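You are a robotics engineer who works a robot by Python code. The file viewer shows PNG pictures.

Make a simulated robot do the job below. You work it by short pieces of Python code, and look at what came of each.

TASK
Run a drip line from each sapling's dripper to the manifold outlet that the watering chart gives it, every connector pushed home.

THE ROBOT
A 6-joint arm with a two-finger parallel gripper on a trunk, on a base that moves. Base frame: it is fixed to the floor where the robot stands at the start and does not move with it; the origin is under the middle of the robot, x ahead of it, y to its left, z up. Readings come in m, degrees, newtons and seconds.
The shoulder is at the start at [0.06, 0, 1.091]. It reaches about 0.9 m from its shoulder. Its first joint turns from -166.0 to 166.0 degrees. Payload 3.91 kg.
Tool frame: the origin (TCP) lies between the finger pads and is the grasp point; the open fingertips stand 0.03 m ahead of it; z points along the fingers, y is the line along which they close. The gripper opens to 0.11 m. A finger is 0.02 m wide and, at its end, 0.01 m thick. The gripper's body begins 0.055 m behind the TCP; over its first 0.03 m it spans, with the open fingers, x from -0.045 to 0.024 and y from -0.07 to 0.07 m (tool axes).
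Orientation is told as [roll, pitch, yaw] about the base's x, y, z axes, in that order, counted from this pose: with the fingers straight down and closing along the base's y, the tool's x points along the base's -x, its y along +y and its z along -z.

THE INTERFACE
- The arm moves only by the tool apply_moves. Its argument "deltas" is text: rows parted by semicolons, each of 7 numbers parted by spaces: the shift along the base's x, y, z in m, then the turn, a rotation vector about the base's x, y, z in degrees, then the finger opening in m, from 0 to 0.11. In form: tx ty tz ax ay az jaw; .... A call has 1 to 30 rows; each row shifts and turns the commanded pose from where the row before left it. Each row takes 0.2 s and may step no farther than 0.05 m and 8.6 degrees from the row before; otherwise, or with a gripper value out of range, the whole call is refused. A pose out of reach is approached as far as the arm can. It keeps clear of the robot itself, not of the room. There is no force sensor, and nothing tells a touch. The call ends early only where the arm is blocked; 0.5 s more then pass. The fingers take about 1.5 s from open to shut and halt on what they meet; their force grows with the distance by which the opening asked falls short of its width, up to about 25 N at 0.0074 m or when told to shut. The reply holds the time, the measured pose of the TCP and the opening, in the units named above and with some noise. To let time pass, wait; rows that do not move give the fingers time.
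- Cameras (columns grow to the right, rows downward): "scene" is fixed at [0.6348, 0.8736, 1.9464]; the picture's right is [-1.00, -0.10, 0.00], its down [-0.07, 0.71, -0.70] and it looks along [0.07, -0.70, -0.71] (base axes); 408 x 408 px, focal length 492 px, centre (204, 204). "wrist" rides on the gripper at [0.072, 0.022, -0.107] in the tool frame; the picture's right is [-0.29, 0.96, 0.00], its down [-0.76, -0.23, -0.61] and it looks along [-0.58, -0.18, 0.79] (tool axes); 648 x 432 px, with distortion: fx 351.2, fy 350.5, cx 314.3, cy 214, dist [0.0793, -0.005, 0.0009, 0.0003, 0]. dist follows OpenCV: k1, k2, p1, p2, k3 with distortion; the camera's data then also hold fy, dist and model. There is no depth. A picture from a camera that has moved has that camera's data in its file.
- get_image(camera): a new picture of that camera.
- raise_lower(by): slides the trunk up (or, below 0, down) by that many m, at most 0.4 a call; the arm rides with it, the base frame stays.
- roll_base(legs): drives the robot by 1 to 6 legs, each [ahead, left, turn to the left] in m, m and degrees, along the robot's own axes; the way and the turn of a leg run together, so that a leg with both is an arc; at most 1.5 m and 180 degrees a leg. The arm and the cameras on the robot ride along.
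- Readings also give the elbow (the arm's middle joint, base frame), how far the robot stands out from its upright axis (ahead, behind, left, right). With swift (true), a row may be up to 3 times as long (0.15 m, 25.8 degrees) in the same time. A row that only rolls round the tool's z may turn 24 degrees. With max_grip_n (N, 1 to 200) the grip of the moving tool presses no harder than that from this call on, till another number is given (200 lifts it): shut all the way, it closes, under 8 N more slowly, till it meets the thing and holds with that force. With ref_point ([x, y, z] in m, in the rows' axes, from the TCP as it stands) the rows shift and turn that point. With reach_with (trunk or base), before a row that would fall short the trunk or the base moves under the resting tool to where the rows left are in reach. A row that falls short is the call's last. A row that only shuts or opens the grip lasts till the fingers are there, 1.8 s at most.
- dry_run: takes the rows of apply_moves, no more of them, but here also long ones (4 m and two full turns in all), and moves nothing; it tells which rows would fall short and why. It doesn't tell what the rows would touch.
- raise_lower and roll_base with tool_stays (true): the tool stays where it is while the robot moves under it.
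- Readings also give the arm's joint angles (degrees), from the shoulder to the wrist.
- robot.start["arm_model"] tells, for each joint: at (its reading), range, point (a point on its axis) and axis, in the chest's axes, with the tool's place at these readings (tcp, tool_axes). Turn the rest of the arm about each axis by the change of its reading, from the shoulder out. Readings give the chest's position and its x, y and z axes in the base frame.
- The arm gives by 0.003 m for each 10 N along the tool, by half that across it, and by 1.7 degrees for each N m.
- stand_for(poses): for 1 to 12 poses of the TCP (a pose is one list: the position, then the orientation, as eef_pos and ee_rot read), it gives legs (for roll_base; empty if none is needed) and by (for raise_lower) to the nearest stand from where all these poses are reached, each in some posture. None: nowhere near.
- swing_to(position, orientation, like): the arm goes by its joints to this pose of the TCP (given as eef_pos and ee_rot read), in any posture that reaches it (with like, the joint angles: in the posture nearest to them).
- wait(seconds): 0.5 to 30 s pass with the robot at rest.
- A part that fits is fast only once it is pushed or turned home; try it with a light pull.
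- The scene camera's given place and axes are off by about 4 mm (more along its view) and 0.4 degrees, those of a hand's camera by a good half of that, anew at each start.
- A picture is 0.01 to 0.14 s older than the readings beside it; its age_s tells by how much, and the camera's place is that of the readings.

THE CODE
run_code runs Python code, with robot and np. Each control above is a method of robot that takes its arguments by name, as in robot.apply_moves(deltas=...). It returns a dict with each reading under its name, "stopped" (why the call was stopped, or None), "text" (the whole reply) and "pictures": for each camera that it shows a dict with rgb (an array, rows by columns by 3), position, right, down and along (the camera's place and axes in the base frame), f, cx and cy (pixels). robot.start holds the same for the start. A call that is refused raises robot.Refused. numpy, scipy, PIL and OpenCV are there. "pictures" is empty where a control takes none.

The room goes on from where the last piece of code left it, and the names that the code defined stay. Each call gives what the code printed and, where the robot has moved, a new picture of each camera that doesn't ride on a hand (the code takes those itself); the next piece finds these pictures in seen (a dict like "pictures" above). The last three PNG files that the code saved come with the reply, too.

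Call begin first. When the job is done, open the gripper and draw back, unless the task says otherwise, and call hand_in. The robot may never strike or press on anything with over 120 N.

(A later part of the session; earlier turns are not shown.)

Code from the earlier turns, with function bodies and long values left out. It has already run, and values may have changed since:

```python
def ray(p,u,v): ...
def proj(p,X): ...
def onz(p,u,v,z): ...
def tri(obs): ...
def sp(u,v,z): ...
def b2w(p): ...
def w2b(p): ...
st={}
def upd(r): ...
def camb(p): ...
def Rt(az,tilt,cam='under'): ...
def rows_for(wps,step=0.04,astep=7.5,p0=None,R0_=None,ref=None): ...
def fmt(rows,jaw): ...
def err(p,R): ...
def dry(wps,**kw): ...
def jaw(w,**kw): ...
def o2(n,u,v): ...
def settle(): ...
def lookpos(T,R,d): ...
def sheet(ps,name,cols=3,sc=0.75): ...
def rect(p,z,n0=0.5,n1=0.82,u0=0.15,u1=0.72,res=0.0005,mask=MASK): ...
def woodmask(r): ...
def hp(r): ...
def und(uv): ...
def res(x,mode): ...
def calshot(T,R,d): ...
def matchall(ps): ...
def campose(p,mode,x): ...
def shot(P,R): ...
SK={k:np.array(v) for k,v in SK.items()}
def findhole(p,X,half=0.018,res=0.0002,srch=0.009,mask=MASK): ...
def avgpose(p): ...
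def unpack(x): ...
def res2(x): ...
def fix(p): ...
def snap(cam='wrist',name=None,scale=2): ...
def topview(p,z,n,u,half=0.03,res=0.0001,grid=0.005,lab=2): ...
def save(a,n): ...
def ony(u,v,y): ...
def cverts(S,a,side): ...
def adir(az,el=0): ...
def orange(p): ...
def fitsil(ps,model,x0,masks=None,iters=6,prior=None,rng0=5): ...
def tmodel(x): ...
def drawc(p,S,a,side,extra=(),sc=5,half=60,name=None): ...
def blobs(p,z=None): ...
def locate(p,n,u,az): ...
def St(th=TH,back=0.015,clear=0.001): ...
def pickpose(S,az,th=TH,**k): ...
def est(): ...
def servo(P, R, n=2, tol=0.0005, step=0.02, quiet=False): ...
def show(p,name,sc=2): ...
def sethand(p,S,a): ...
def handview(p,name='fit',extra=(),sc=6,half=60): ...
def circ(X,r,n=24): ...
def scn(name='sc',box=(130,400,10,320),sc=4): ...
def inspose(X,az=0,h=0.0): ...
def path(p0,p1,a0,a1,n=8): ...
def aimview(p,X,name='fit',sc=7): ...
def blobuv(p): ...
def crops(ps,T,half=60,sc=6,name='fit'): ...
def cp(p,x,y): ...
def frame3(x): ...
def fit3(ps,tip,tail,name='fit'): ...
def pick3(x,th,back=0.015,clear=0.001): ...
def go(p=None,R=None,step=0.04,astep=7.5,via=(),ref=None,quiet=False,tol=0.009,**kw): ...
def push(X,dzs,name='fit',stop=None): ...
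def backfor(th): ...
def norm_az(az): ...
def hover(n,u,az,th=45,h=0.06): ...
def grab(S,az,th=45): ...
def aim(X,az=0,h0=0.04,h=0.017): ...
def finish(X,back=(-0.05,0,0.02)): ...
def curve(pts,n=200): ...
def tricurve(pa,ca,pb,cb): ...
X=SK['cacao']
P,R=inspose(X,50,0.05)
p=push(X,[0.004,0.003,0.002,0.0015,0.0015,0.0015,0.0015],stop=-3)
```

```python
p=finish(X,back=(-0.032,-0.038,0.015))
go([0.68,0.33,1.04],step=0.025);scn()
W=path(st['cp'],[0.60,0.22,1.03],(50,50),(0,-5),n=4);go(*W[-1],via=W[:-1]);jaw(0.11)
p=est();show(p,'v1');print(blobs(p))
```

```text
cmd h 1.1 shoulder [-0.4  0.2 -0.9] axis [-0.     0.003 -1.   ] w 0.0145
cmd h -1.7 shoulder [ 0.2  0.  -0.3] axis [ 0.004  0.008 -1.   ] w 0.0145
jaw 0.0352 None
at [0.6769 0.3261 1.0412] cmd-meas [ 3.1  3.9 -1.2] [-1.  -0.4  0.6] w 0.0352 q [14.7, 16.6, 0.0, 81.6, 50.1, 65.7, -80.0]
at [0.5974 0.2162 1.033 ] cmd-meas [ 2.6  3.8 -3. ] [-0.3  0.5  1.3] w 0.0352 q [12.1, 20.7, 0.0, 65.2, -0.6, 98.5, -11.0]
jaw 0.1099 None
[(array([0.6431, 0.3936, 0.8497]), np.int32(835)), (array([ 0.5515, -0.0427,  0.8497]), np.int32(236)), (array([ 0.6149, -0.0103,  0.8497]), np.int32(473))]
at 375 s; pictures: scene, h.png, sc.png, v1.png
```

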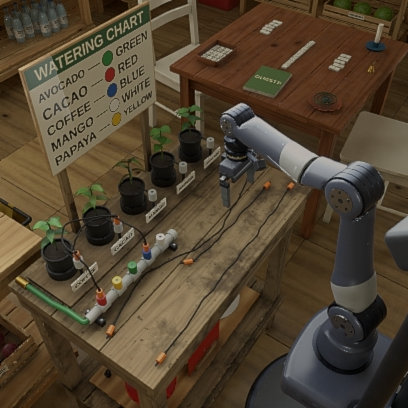

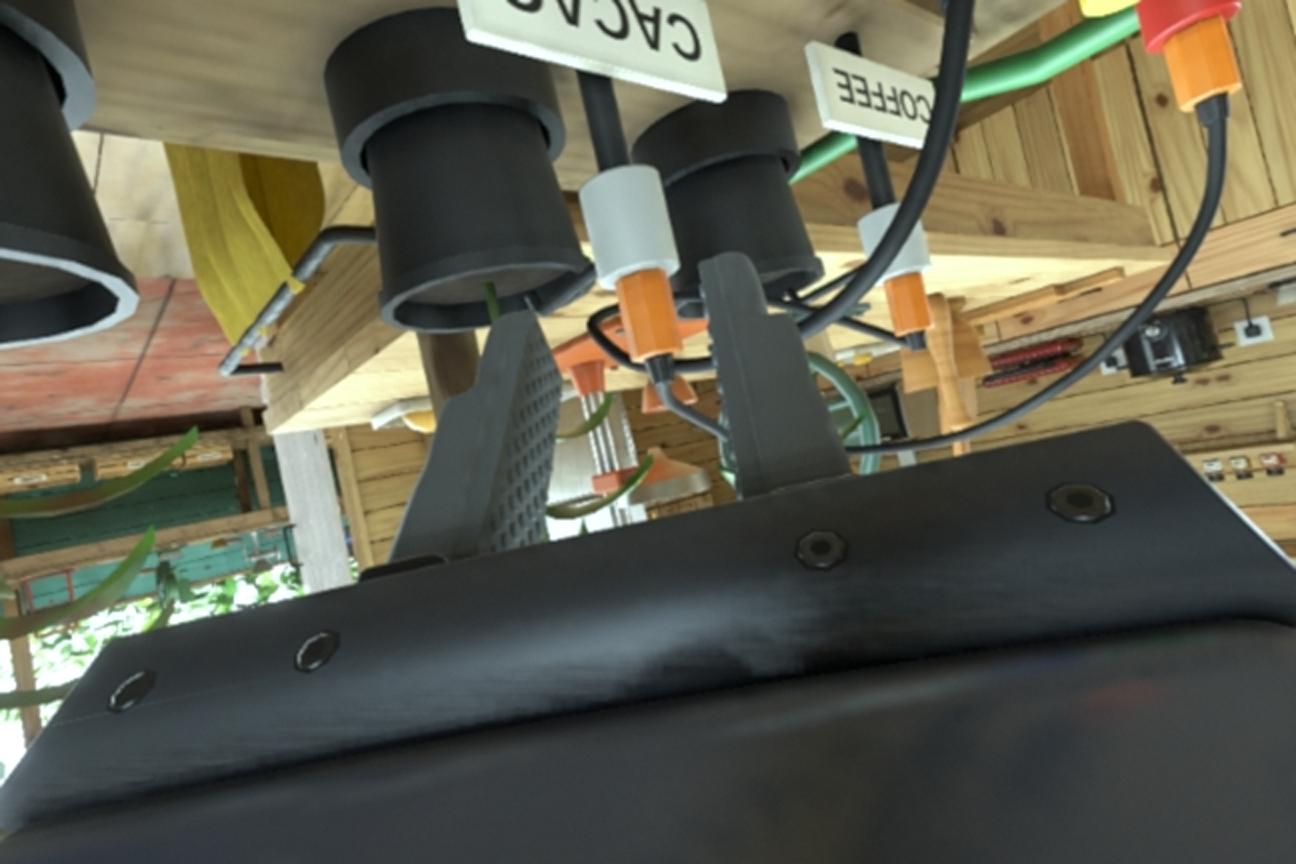

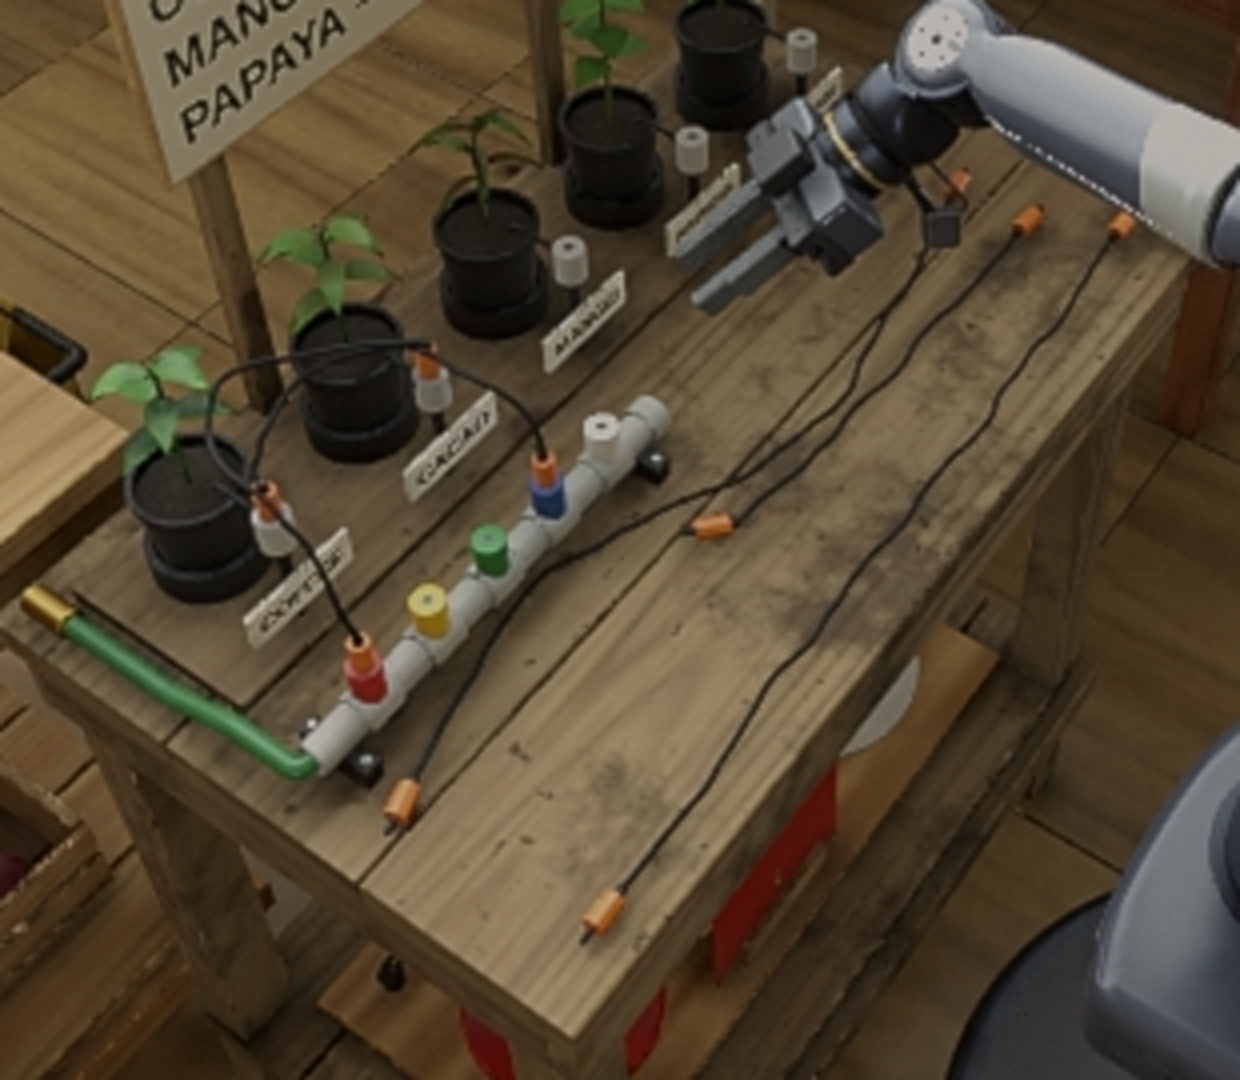

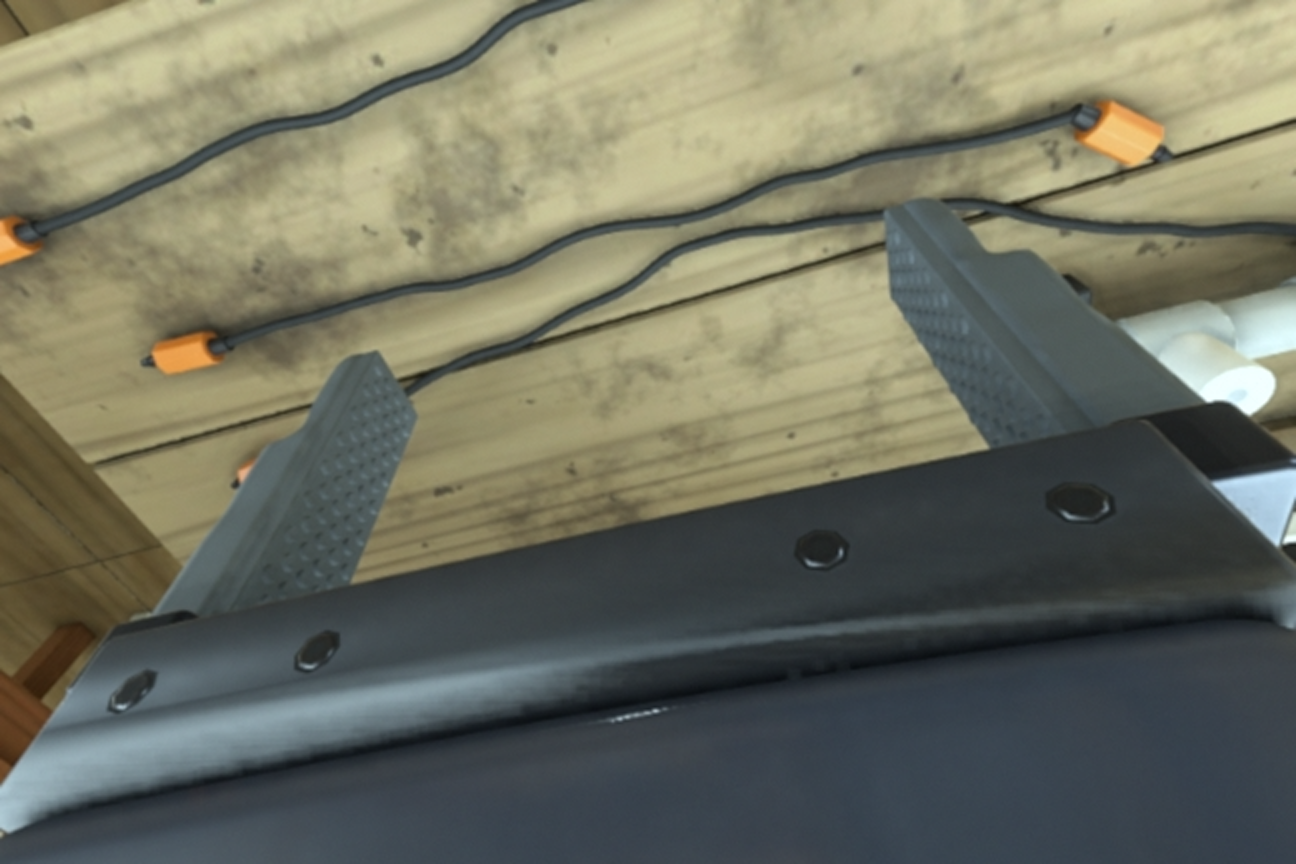

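```python
jaw(0.03)
W=path(st['cp'],[0.61,0.34,0.99],(0,-5),(-115,-45),n=5);print(dry(W));go(*W[-1],via=W[:-1])
cS,cA=hover(0.643,0.394,65)
```

```text
jaw 0.0303 None
every row is in reach
at [0.6078 0.3367 0.9914] cmd-meas [ 2.2  3.3 -1.4] [-0.1 -0.6  0.7] w 0.0303 q [15.6, 13.9, 0.0, 91.1, 46.7, 72.8, 86.7]
servo 0 ep [0.6356 0.3795 0.9296] err mm [-0.3 -2.  -0.2] [ 0.3 -0.4  0.4] w 0.0303 [8.5, 20.6, 0.0, 93.9, 49.8, 61.5, 83.3]
conn [0.651  0.4027 0.8477] az 50.3 63 0.25
servo 1 ep [0.633  0.3799 0.8885] err mm [-1.4 -0.5  0.9] [0.3 0.3 0. ] w 0.0303 [6.2, 19.6, 0.0, 104.2, 57.7, 44.0, 84.1]
conn [0.6513 0.4028 0.8477] az 49.5 75 0.25
at 385 s; pictures: scene, fit.png, h.png
```

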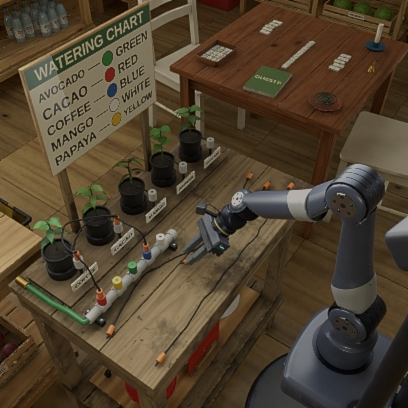

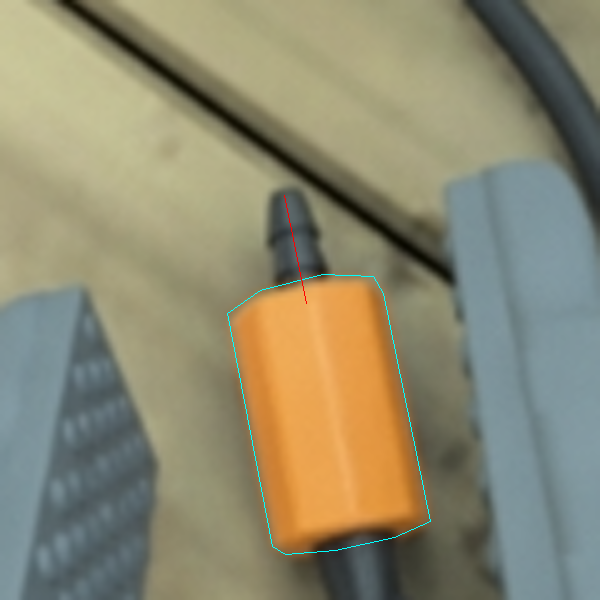

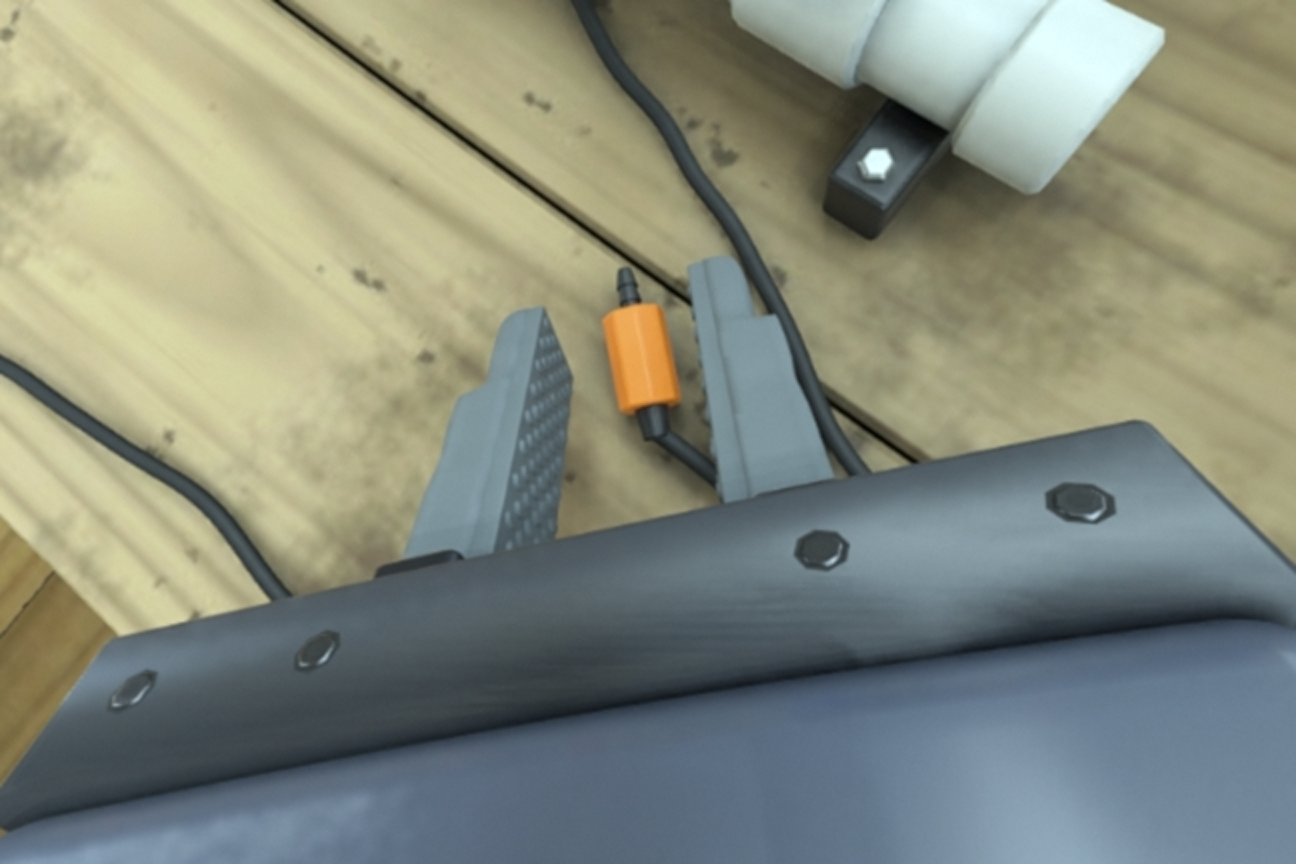

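```python
if grab(cS,cA,45):
    go([0.63,0.39,0.96],step=0.015)
    W=path(st['cp'],[0.65,0.40,0.98],(norm_az(cA),-45),(0,45),n=6)
    print(dry(W))
    go(*W[-1],via=W[:-1],step=0.02,astep=5);scn()
    p=est();handview(p,'f2',sc=5,half=50)
```

```text
servo 1 ep [0.6319 0.3782 0.87  ] err mm [-0.3  1.6 -0.6] [-0.1 -0.2 -0.2] w 0.0303 [6.4, 21.5, 0.0, 105.6, 60.8, 42.4, 80.4]
conn [0.6514 0.4018 0.8477] az 49.7 79 0.25
hand [ 0.0058 -0.0004  0.0374] th 44.9
want [0.006  0.     0.0368]
jaw 0.014 None
at [0.628  0.3874 0.9616] cmd-meas [ 2.   2.6 -1.6] [-0.2 -0.8  0.7] w 0.0142 q [5.1, 12.0, 0.0, 98.7, 48.1, 51.1, 99.7]
every row is in reach
at [0.6463 0.3981 0.983 ] cmd-meas [ 3.7  1.9 -3. ] [-0.7  0.3  0.5] w 0.0139 q [-16.0, 7.3, 0.0, 100.2, -22.5, 30.0, 31.8]
at 401 s; pictures: scene, fit.png, sc.png, f2.png
```

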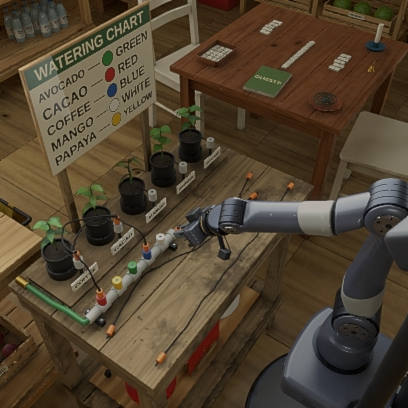

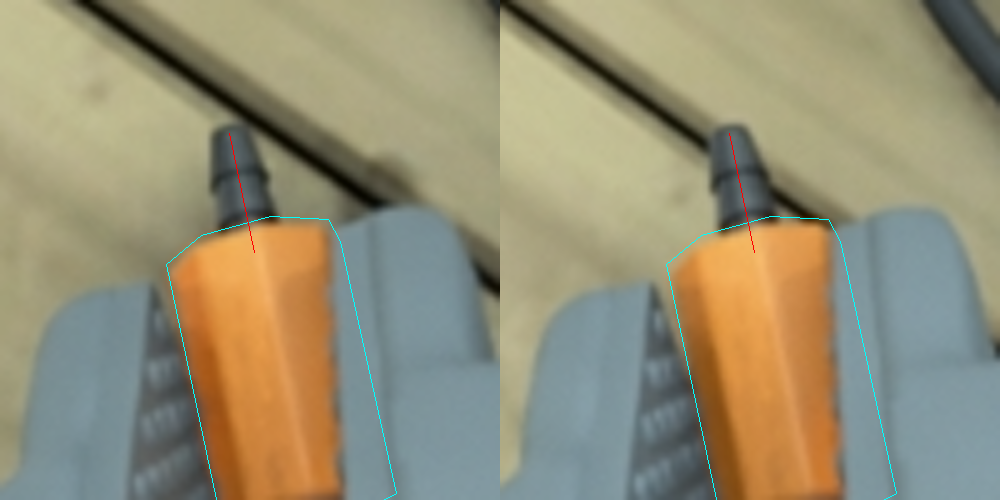

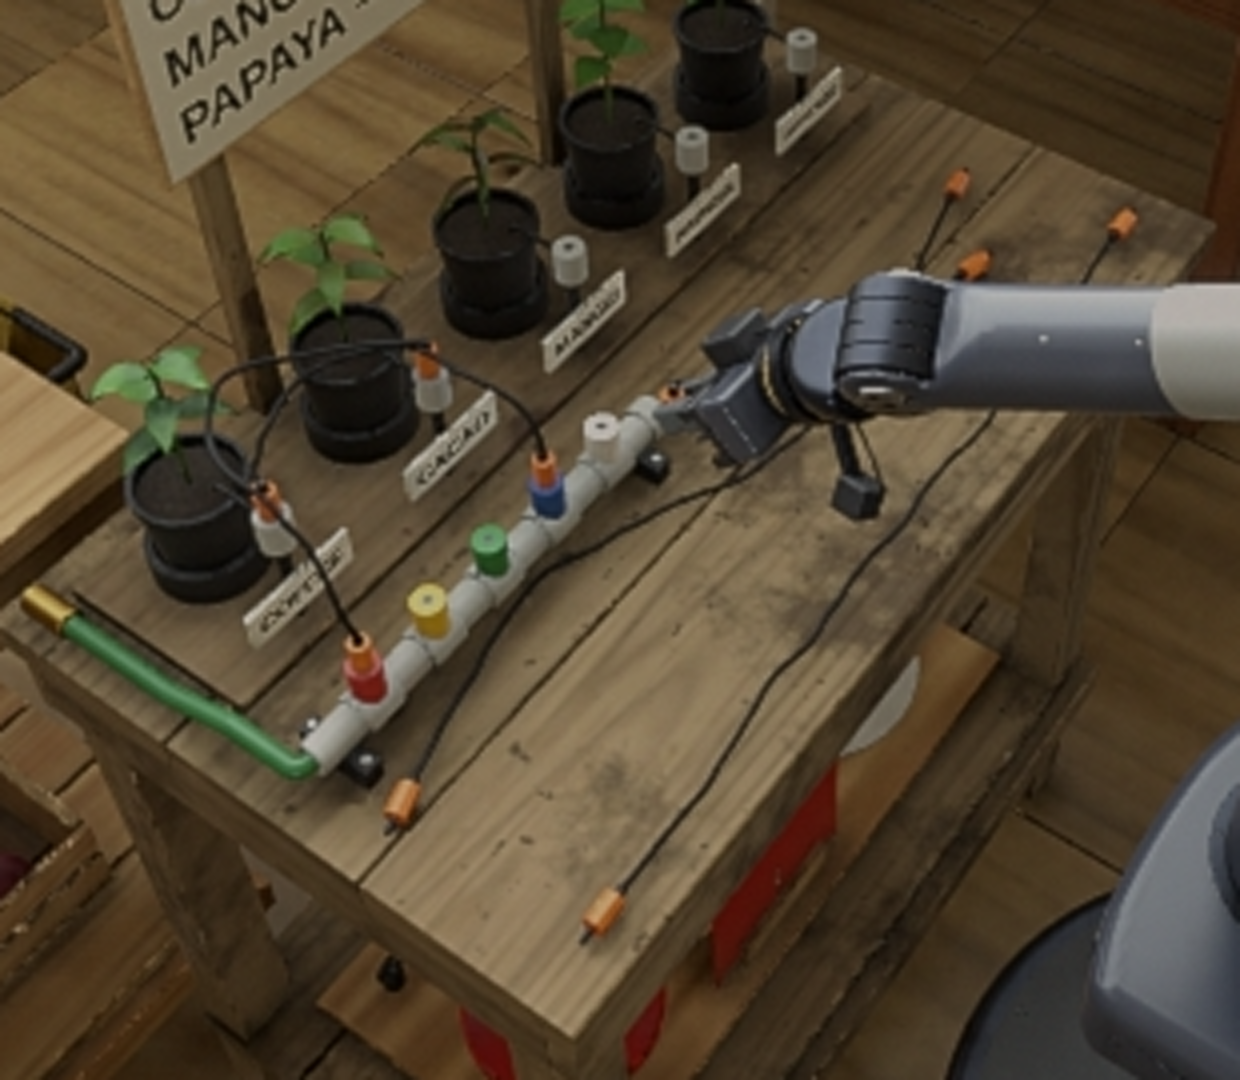

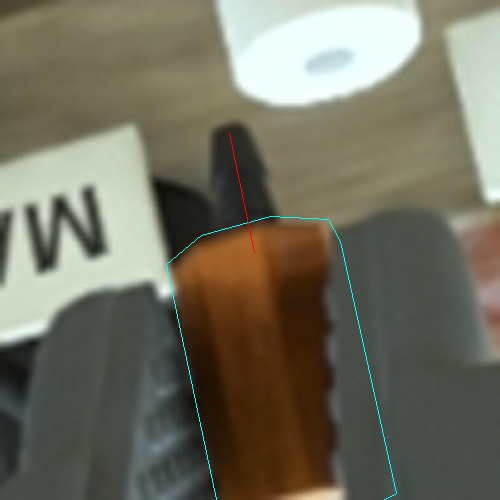

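```python
X=SK['wht'];p=aim(X,0)
```

```text
at [0.7029 0.4027 0.9827] cmd-meas [ 4.1  1.1 -1.8] [-0.7  0.4  0.6] w 0.0139 q [-14.2, 15.6, 0.0, 90.6, -19.6, 30.6, 27.9]
servo 2 ep [0.7063 0.4033 0.9582] err mm [ 0.6  0.5 -0.3] [0.1 0.  0. ] w 0.0139 [-14.4, 17.7, 0.0, 92.7, -22.7, 27.1, 30.6]
shoulder [-0.6 -0.6 17.3] [ 0.0007 -0.0017 -1.    ]
at 406 s; pictures: scene, fit.png, h.png, sc.png
```

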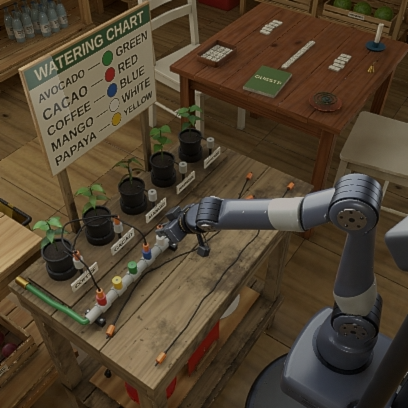

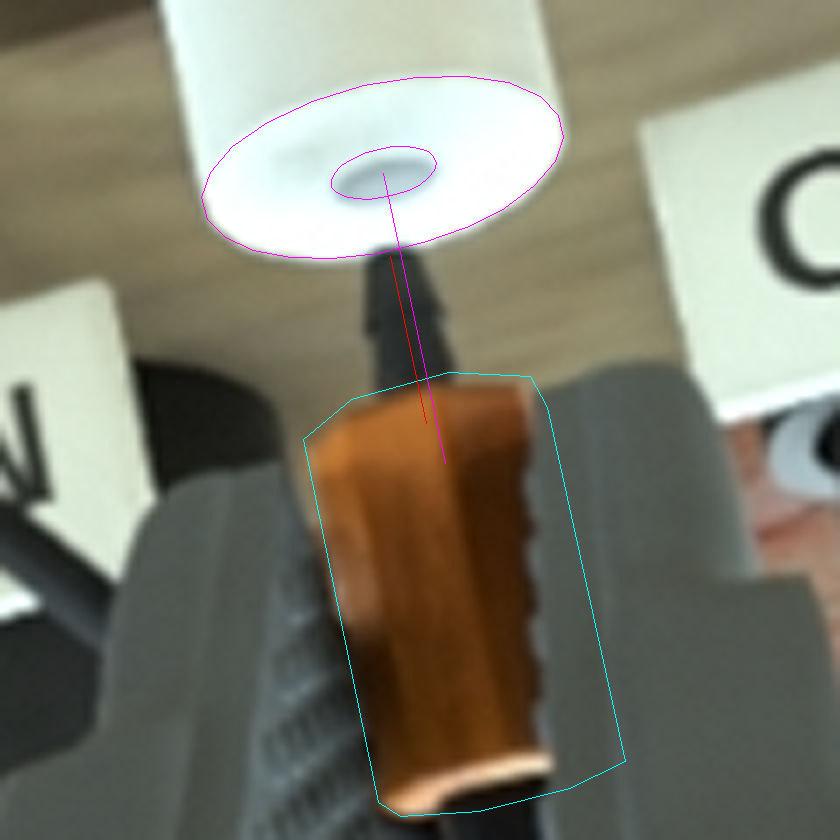

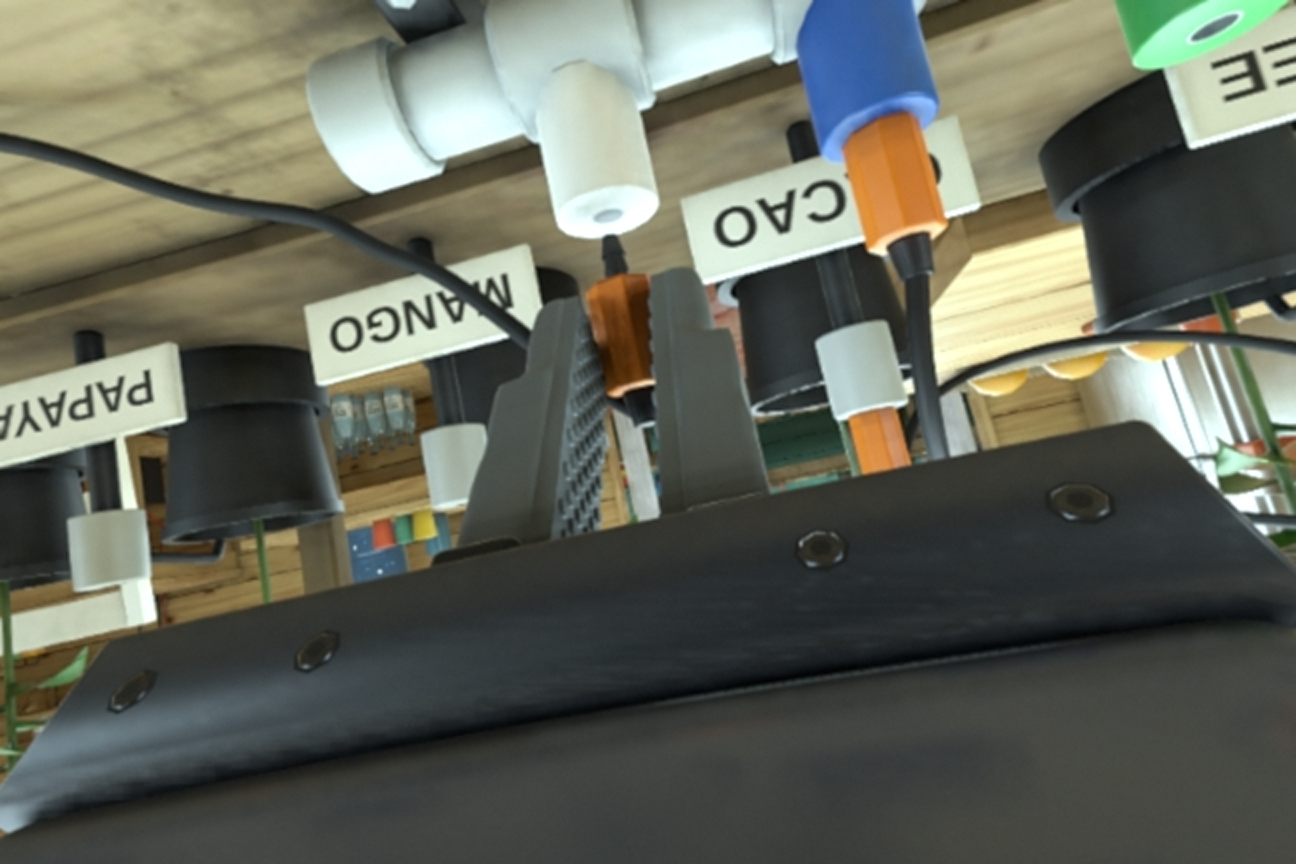

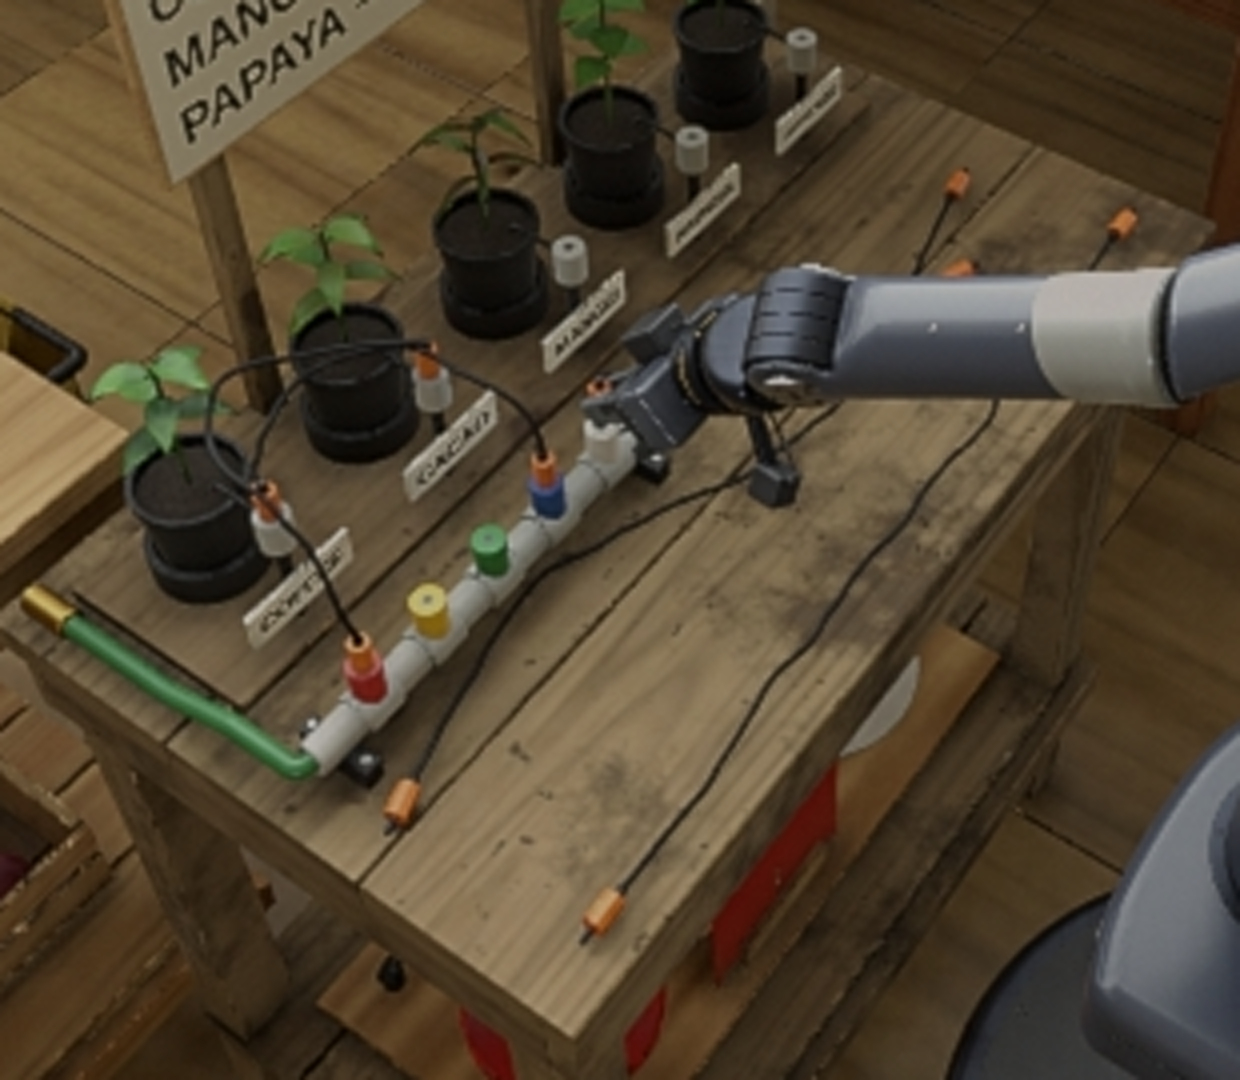

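```python
def insert(X):
    p=push(X,[0.006,0.003,0.003],name='f0')
    h=(p['ep']+p['eR']@st['hS']-X)[2]*1e3
    if h>8.8: print('not entered');return p
    return push(X,[0.004,0.003,0.002,0.0015,0.0015,0.0015],stop=-3)
go(st['cp']+[0.0003,0.0004,0],quiet=True);st['off']=(st['off'][0],st['off'][1])
p=insert(X)
```

```text
cmd h 11.3 shoulder [-0.3 -0.8 11.2] axis [ 0.    -0.001 -1.   ] w 0.0139
cmd h 8.4 shoulder [-0.3  0.3  8. ] axis [ 0.005  0.    -1.   ] w 0.0142
cmd h 5.5 shoulder [-0.1 -0.1  5.5] axis [ 0.007 -0.    -1.   ] w 0.0142
cmd h 1.6 shoulder [ 0.4 -0.3  4.4] axis [ 0.013 -0.    -1.   ] w 0.0142
cmd h -1.3 shoulder [-0.5 -0.3  2.9] axis [ 0.018 -0.    -1.   ] w 0.0142
cmd h -3.4 shoulder [-0.2 -0.9 -0.1] axis [ 0.014  0.    -1.   ] w 0.0142
cmd h -4.8 shoulder [-0.2 -0.9 -0.4] axis [ 0.016 -0.    -1.   ] w 0.0142
cmd h -6.2 shoulder [-0.4 -1.1 -0.3] axis [ 0.02  -0.001 -1.   ] w 0.0142
cmd h -7.7 shoulder [-0.7  0.8 -0.9] axis [ 0.024 -0.001 -1.   ] w 0.0142
at 416 s; pictures: scene, f0.png, fit.png
```

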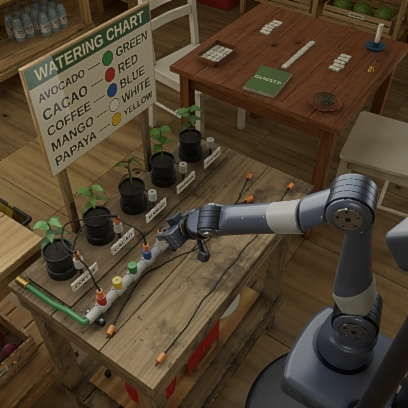

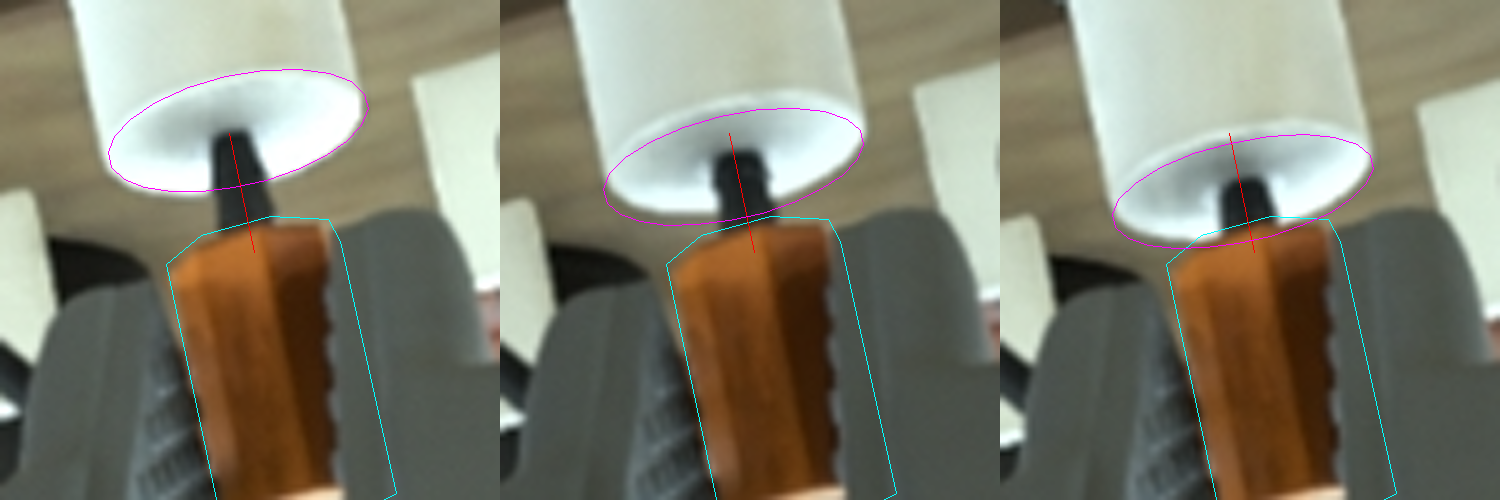

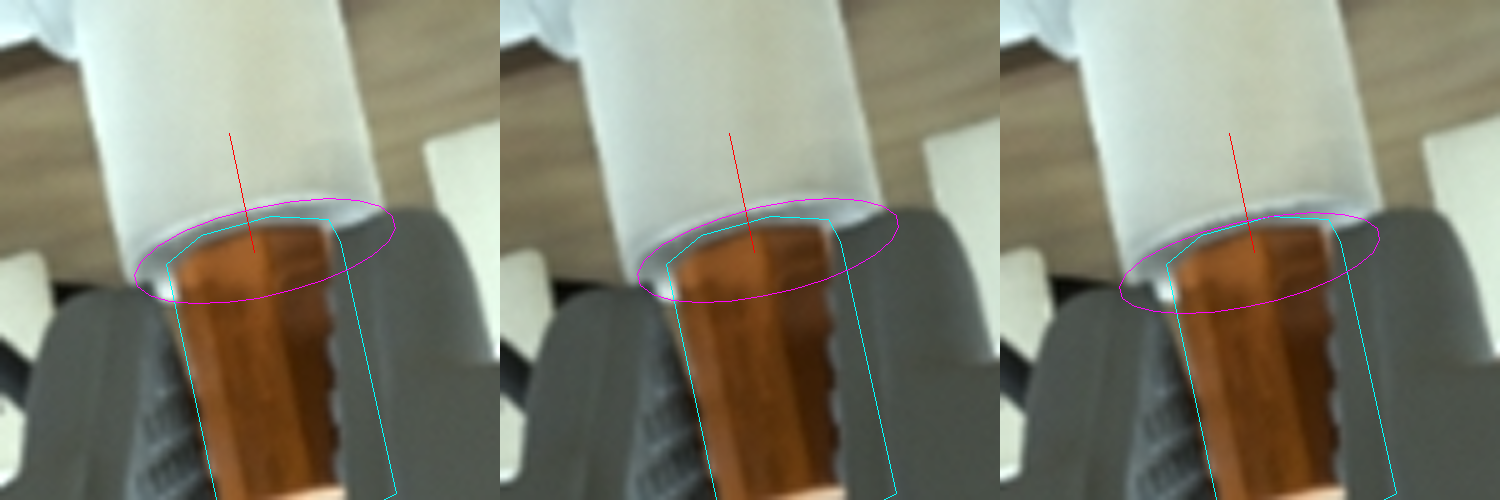

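```python
p=finish(X)
go([0.60,0.38,1.02],step=0.03)
W=path(st['cp'],[0.60,0.12,1.0],(0,45),(80,-20),n=5);go(*W[-1],via=W[:-1])
p=est();show(p,'v1');print(blobs(p));scn();
```

```text
cmd h 1.0 shoulder [-0.   0.3 -1. ] axis [ 0.004 -0.002 -1.   ] w 0.0142
cmd h -1.8 shoulder [-0.1  0.1 -1.3] axis [ 0.01  -0.001 -1.   ] w 0.0142
jaw 0.0351 None
at [0.5976 0.3772 1.0219] cmd-meas [ 2.4  2.8 -1.9] [-0.7  0.5  0.8] w 0.0351 q [-15.0, -3.2, 0.0, 103.1, -17.8, 37.1, 24.5]
at [0.5984 0.118  1.0045] cmd-meas [ 1.6  2.  -4.5] [-0.3  0.1  1.2] w 0.0351 q [15.9, 21.9, 0.0, 70.4, -19.6, 86.1, -93.9]
[(array([ 0.6857, -0.0145,  0.8497]), np.int32(878)), (array([0.6294, 0.079 , 0.8497]), np.int32(653))]
at 427 s; pictures: scene, h.png, v1.png, sc.png
```

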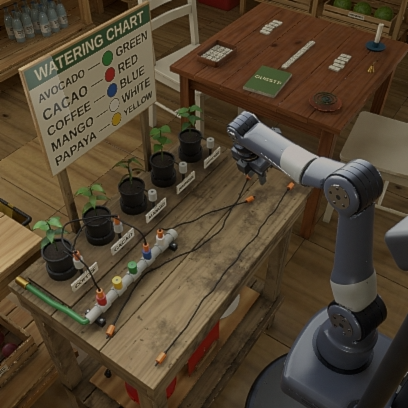

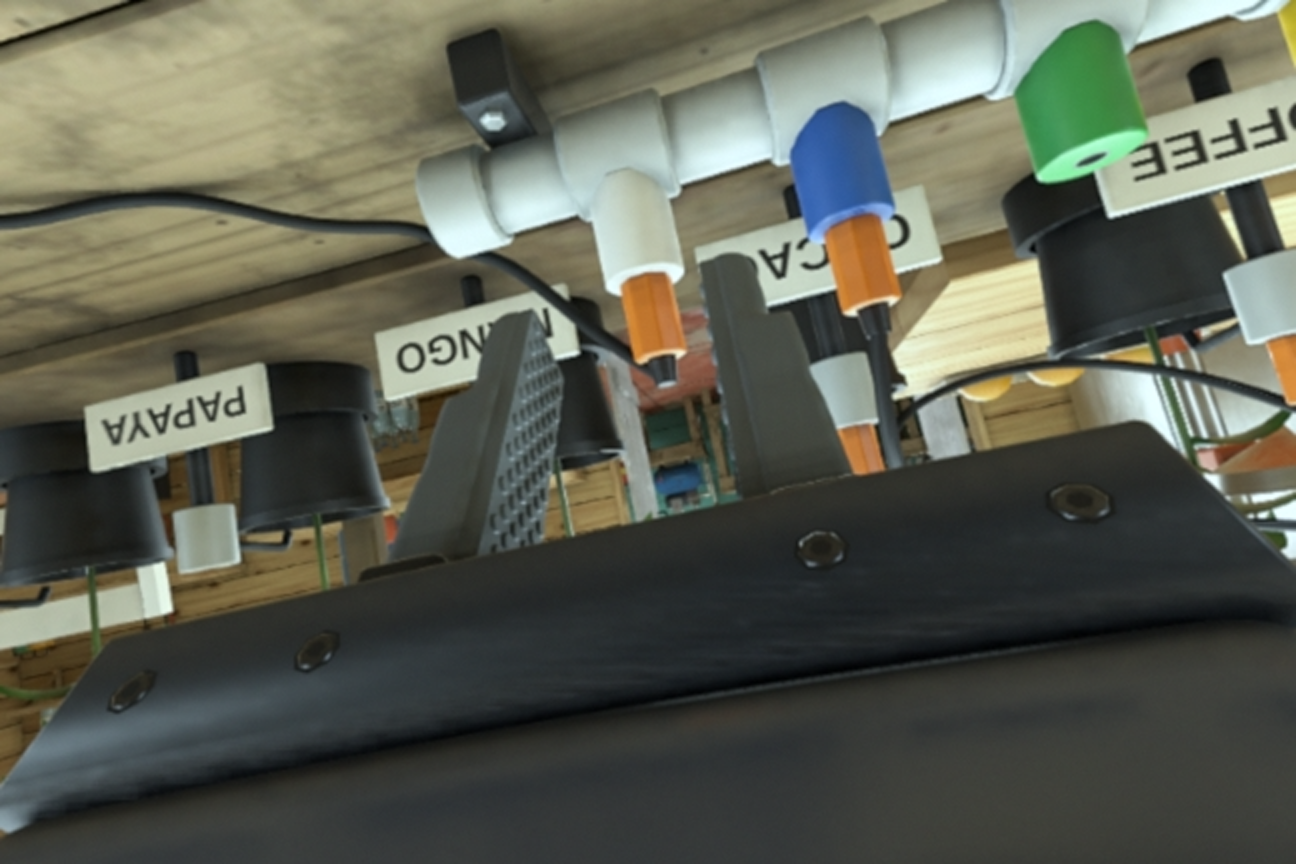

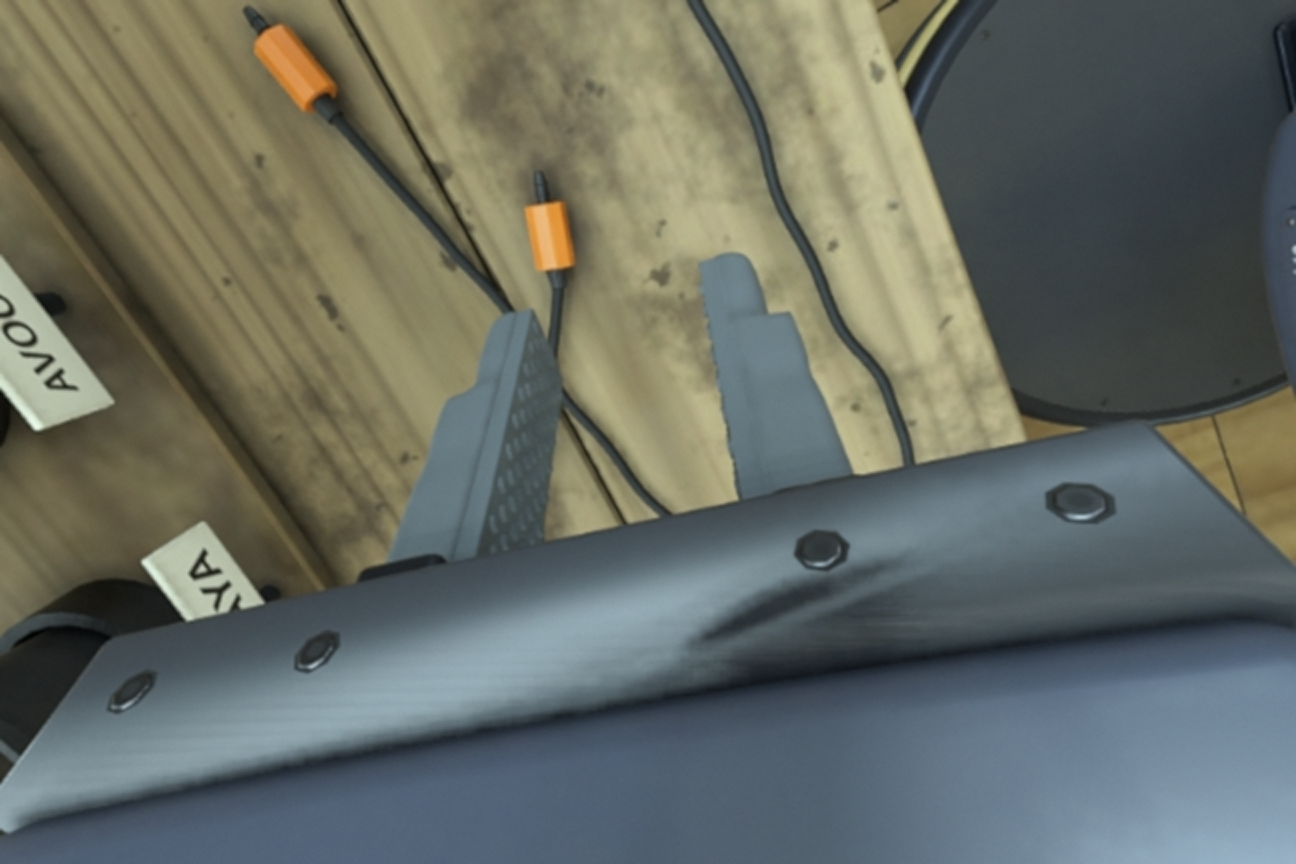

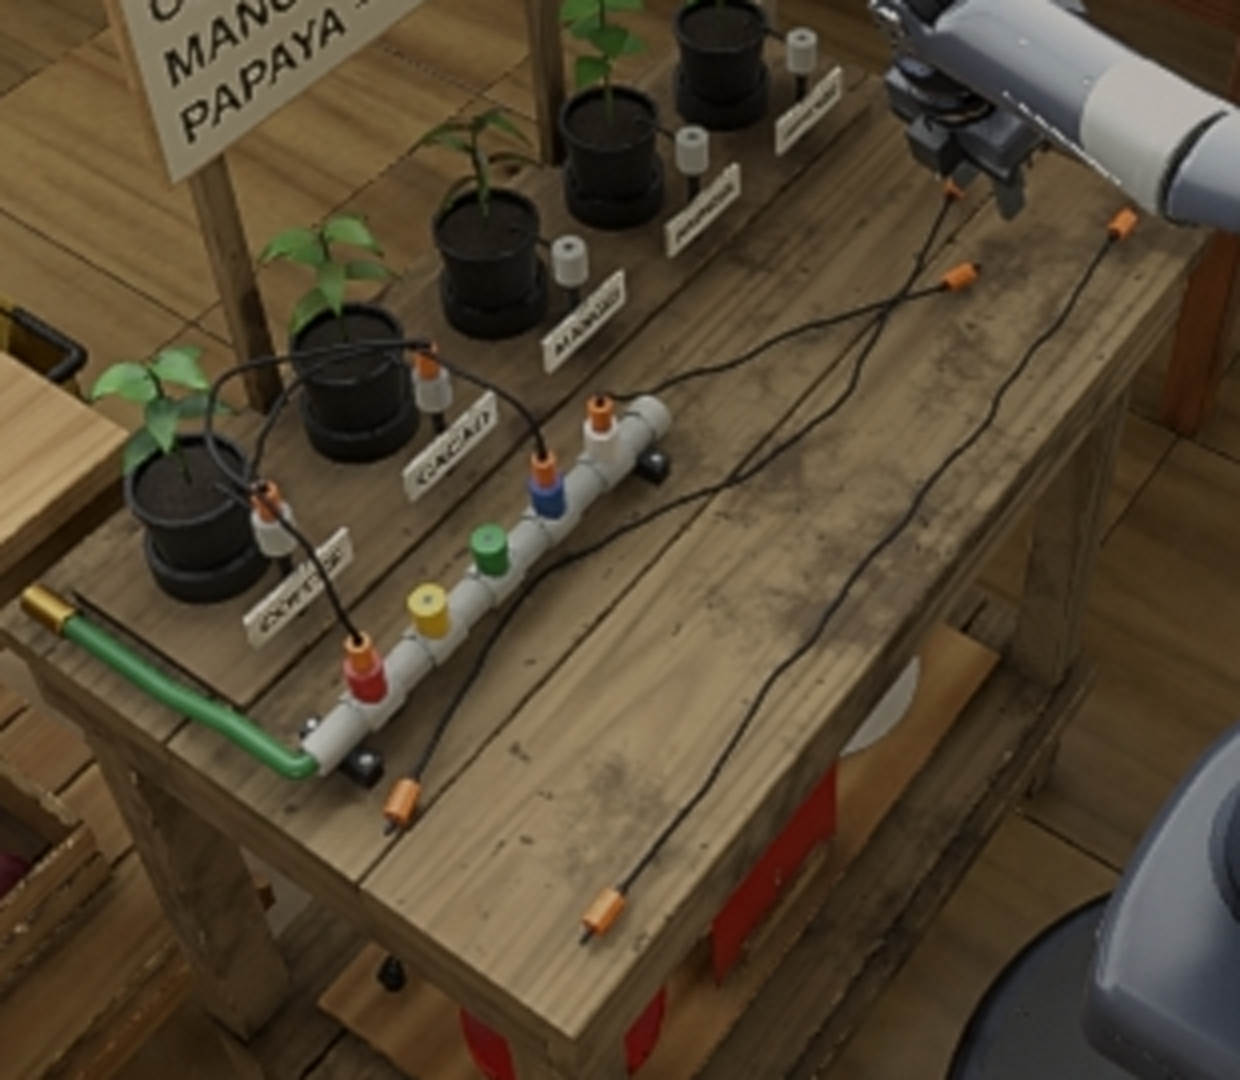

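```python
jaw(0.028)
cS,cA=hover(0.629,0.079,-113)
```

```text
jaw 0.0282 None
servo 0 ep [0.6346 0.0934 0.9297] err mm [ 1.5  2.5 -0.2] [ 0.   0.  -0.3] w 0.0282 [8.9, 37.6, 0.0, 68.8, -43.4, 87.6, -68.8]
conn [0.6238 0.0668 0.8477] az -110.8 60 0.45
servo 1 ep [0.6345 0.0942 0.8898] err mm [ 0.   1.  -0.3] [ 0.  -0.1 -0.1] w 0.0282 [8.7, 39.4, 0.0, 73.2, -44.3, 82.2, -65.9]
conn [0.6252 0.0668 0.8477] az -107.8 76 0.5
at 432 s; pictures: scene, fit.png, h.png
```

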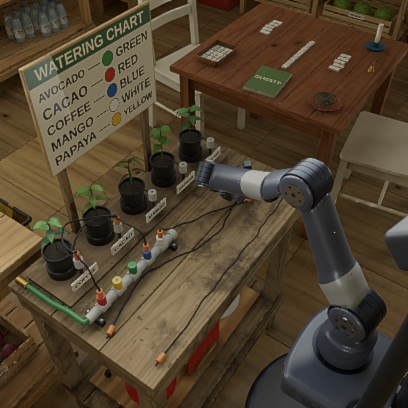

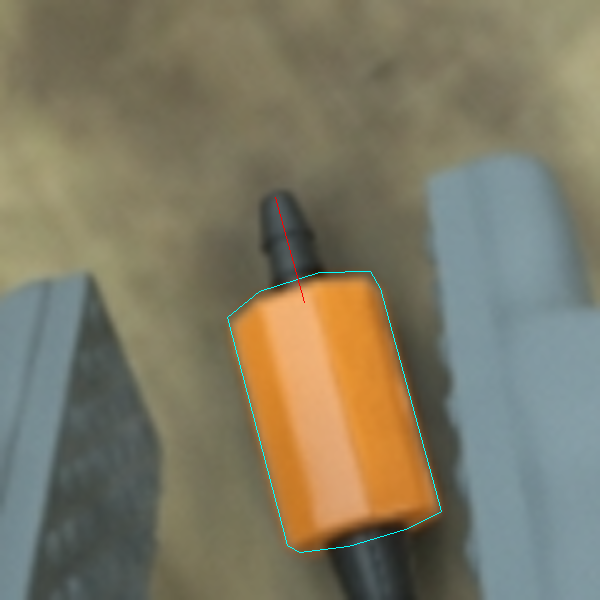

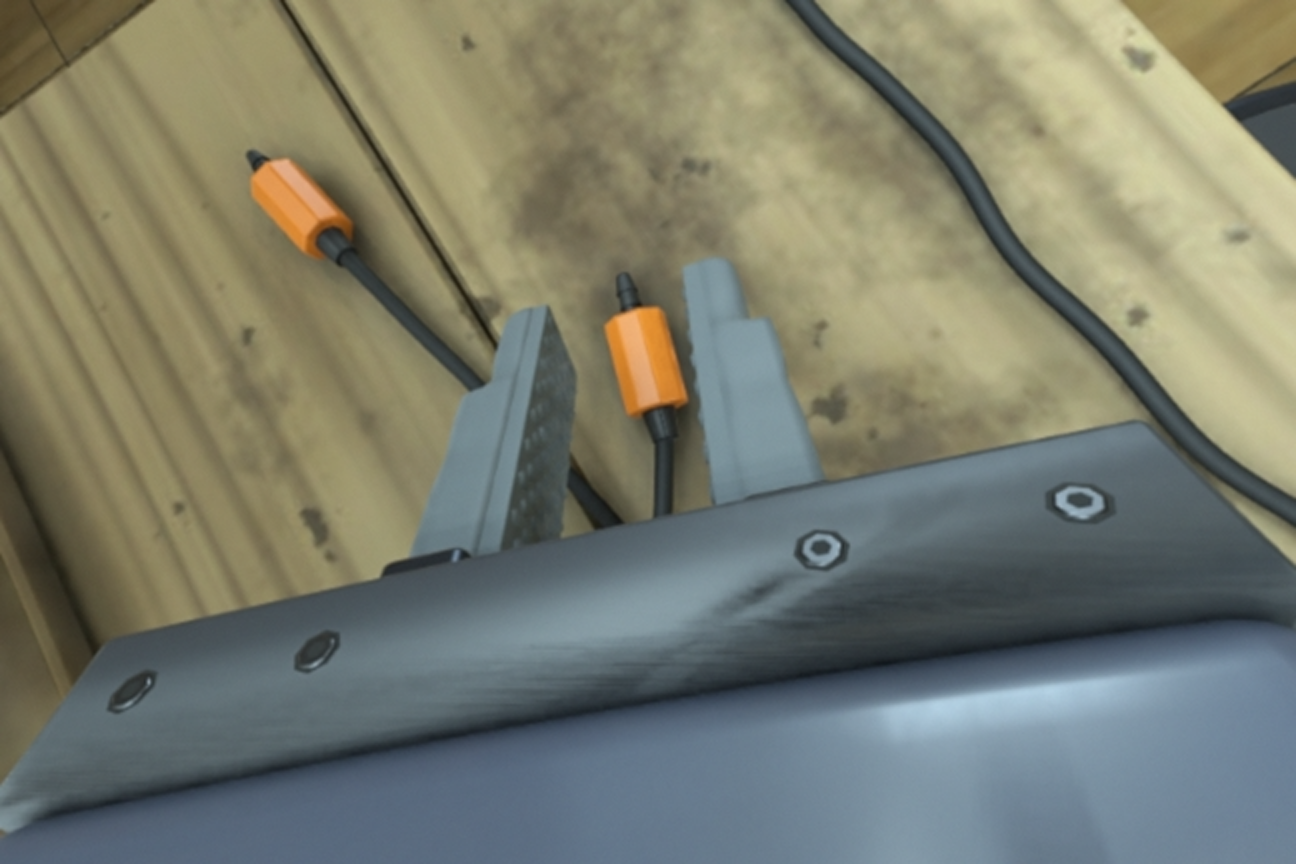

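```python
if grab(cS,cA,45):
    go([0.65,0.17,0.97],step=0.015)
    W=path(st['cp'],[0.69,0.19,1.02],(norm_az(cA),-45),(25,45),n=6)
    print(dry(W))
    go(*W[-1],via=W[:-1],step=0.02,astep=5);scn()
    p=est();handview(p,'f2',sc=5,half=50)
```

```text
servo 1 ep [0.6348 0.095  0.8705] err mm [-0.4  0.6 -1. ] [-0.1 -0.2  0.1] w 0.0282 [8.4, 39.9, 0.0, 76.2, -45.4, 78.0, -65.1]
conn [0.6259 0.066  0.8477] az -107.2 81 0.48
hand [ 0.0054 -0.0005  0.0376] th 45.0
want [0.006  0.     0.0368]
jaw 0.0143 None
at [0.6471 0.1679 0.9747] cmd-meas [ 2.9  2.1 -4.7] [-0.2  0.8  1.1] w 0.0143 q [0.1, 34.5, 0.0, 65.9, -42.5, 94.9, -70.3]
every row is in reach
at [0.6877 0.1871 1.0247] cmd-meas [ 2.3  2.9 -4.7] [-1.1 -0.2  0.7] w 0.0143 q [26.0, 18.2, 0.0, 80.1, 41.3, 57.3, -65.4]
at 445 s; pictures: scene, fit.png, sc.png, f2.png
```

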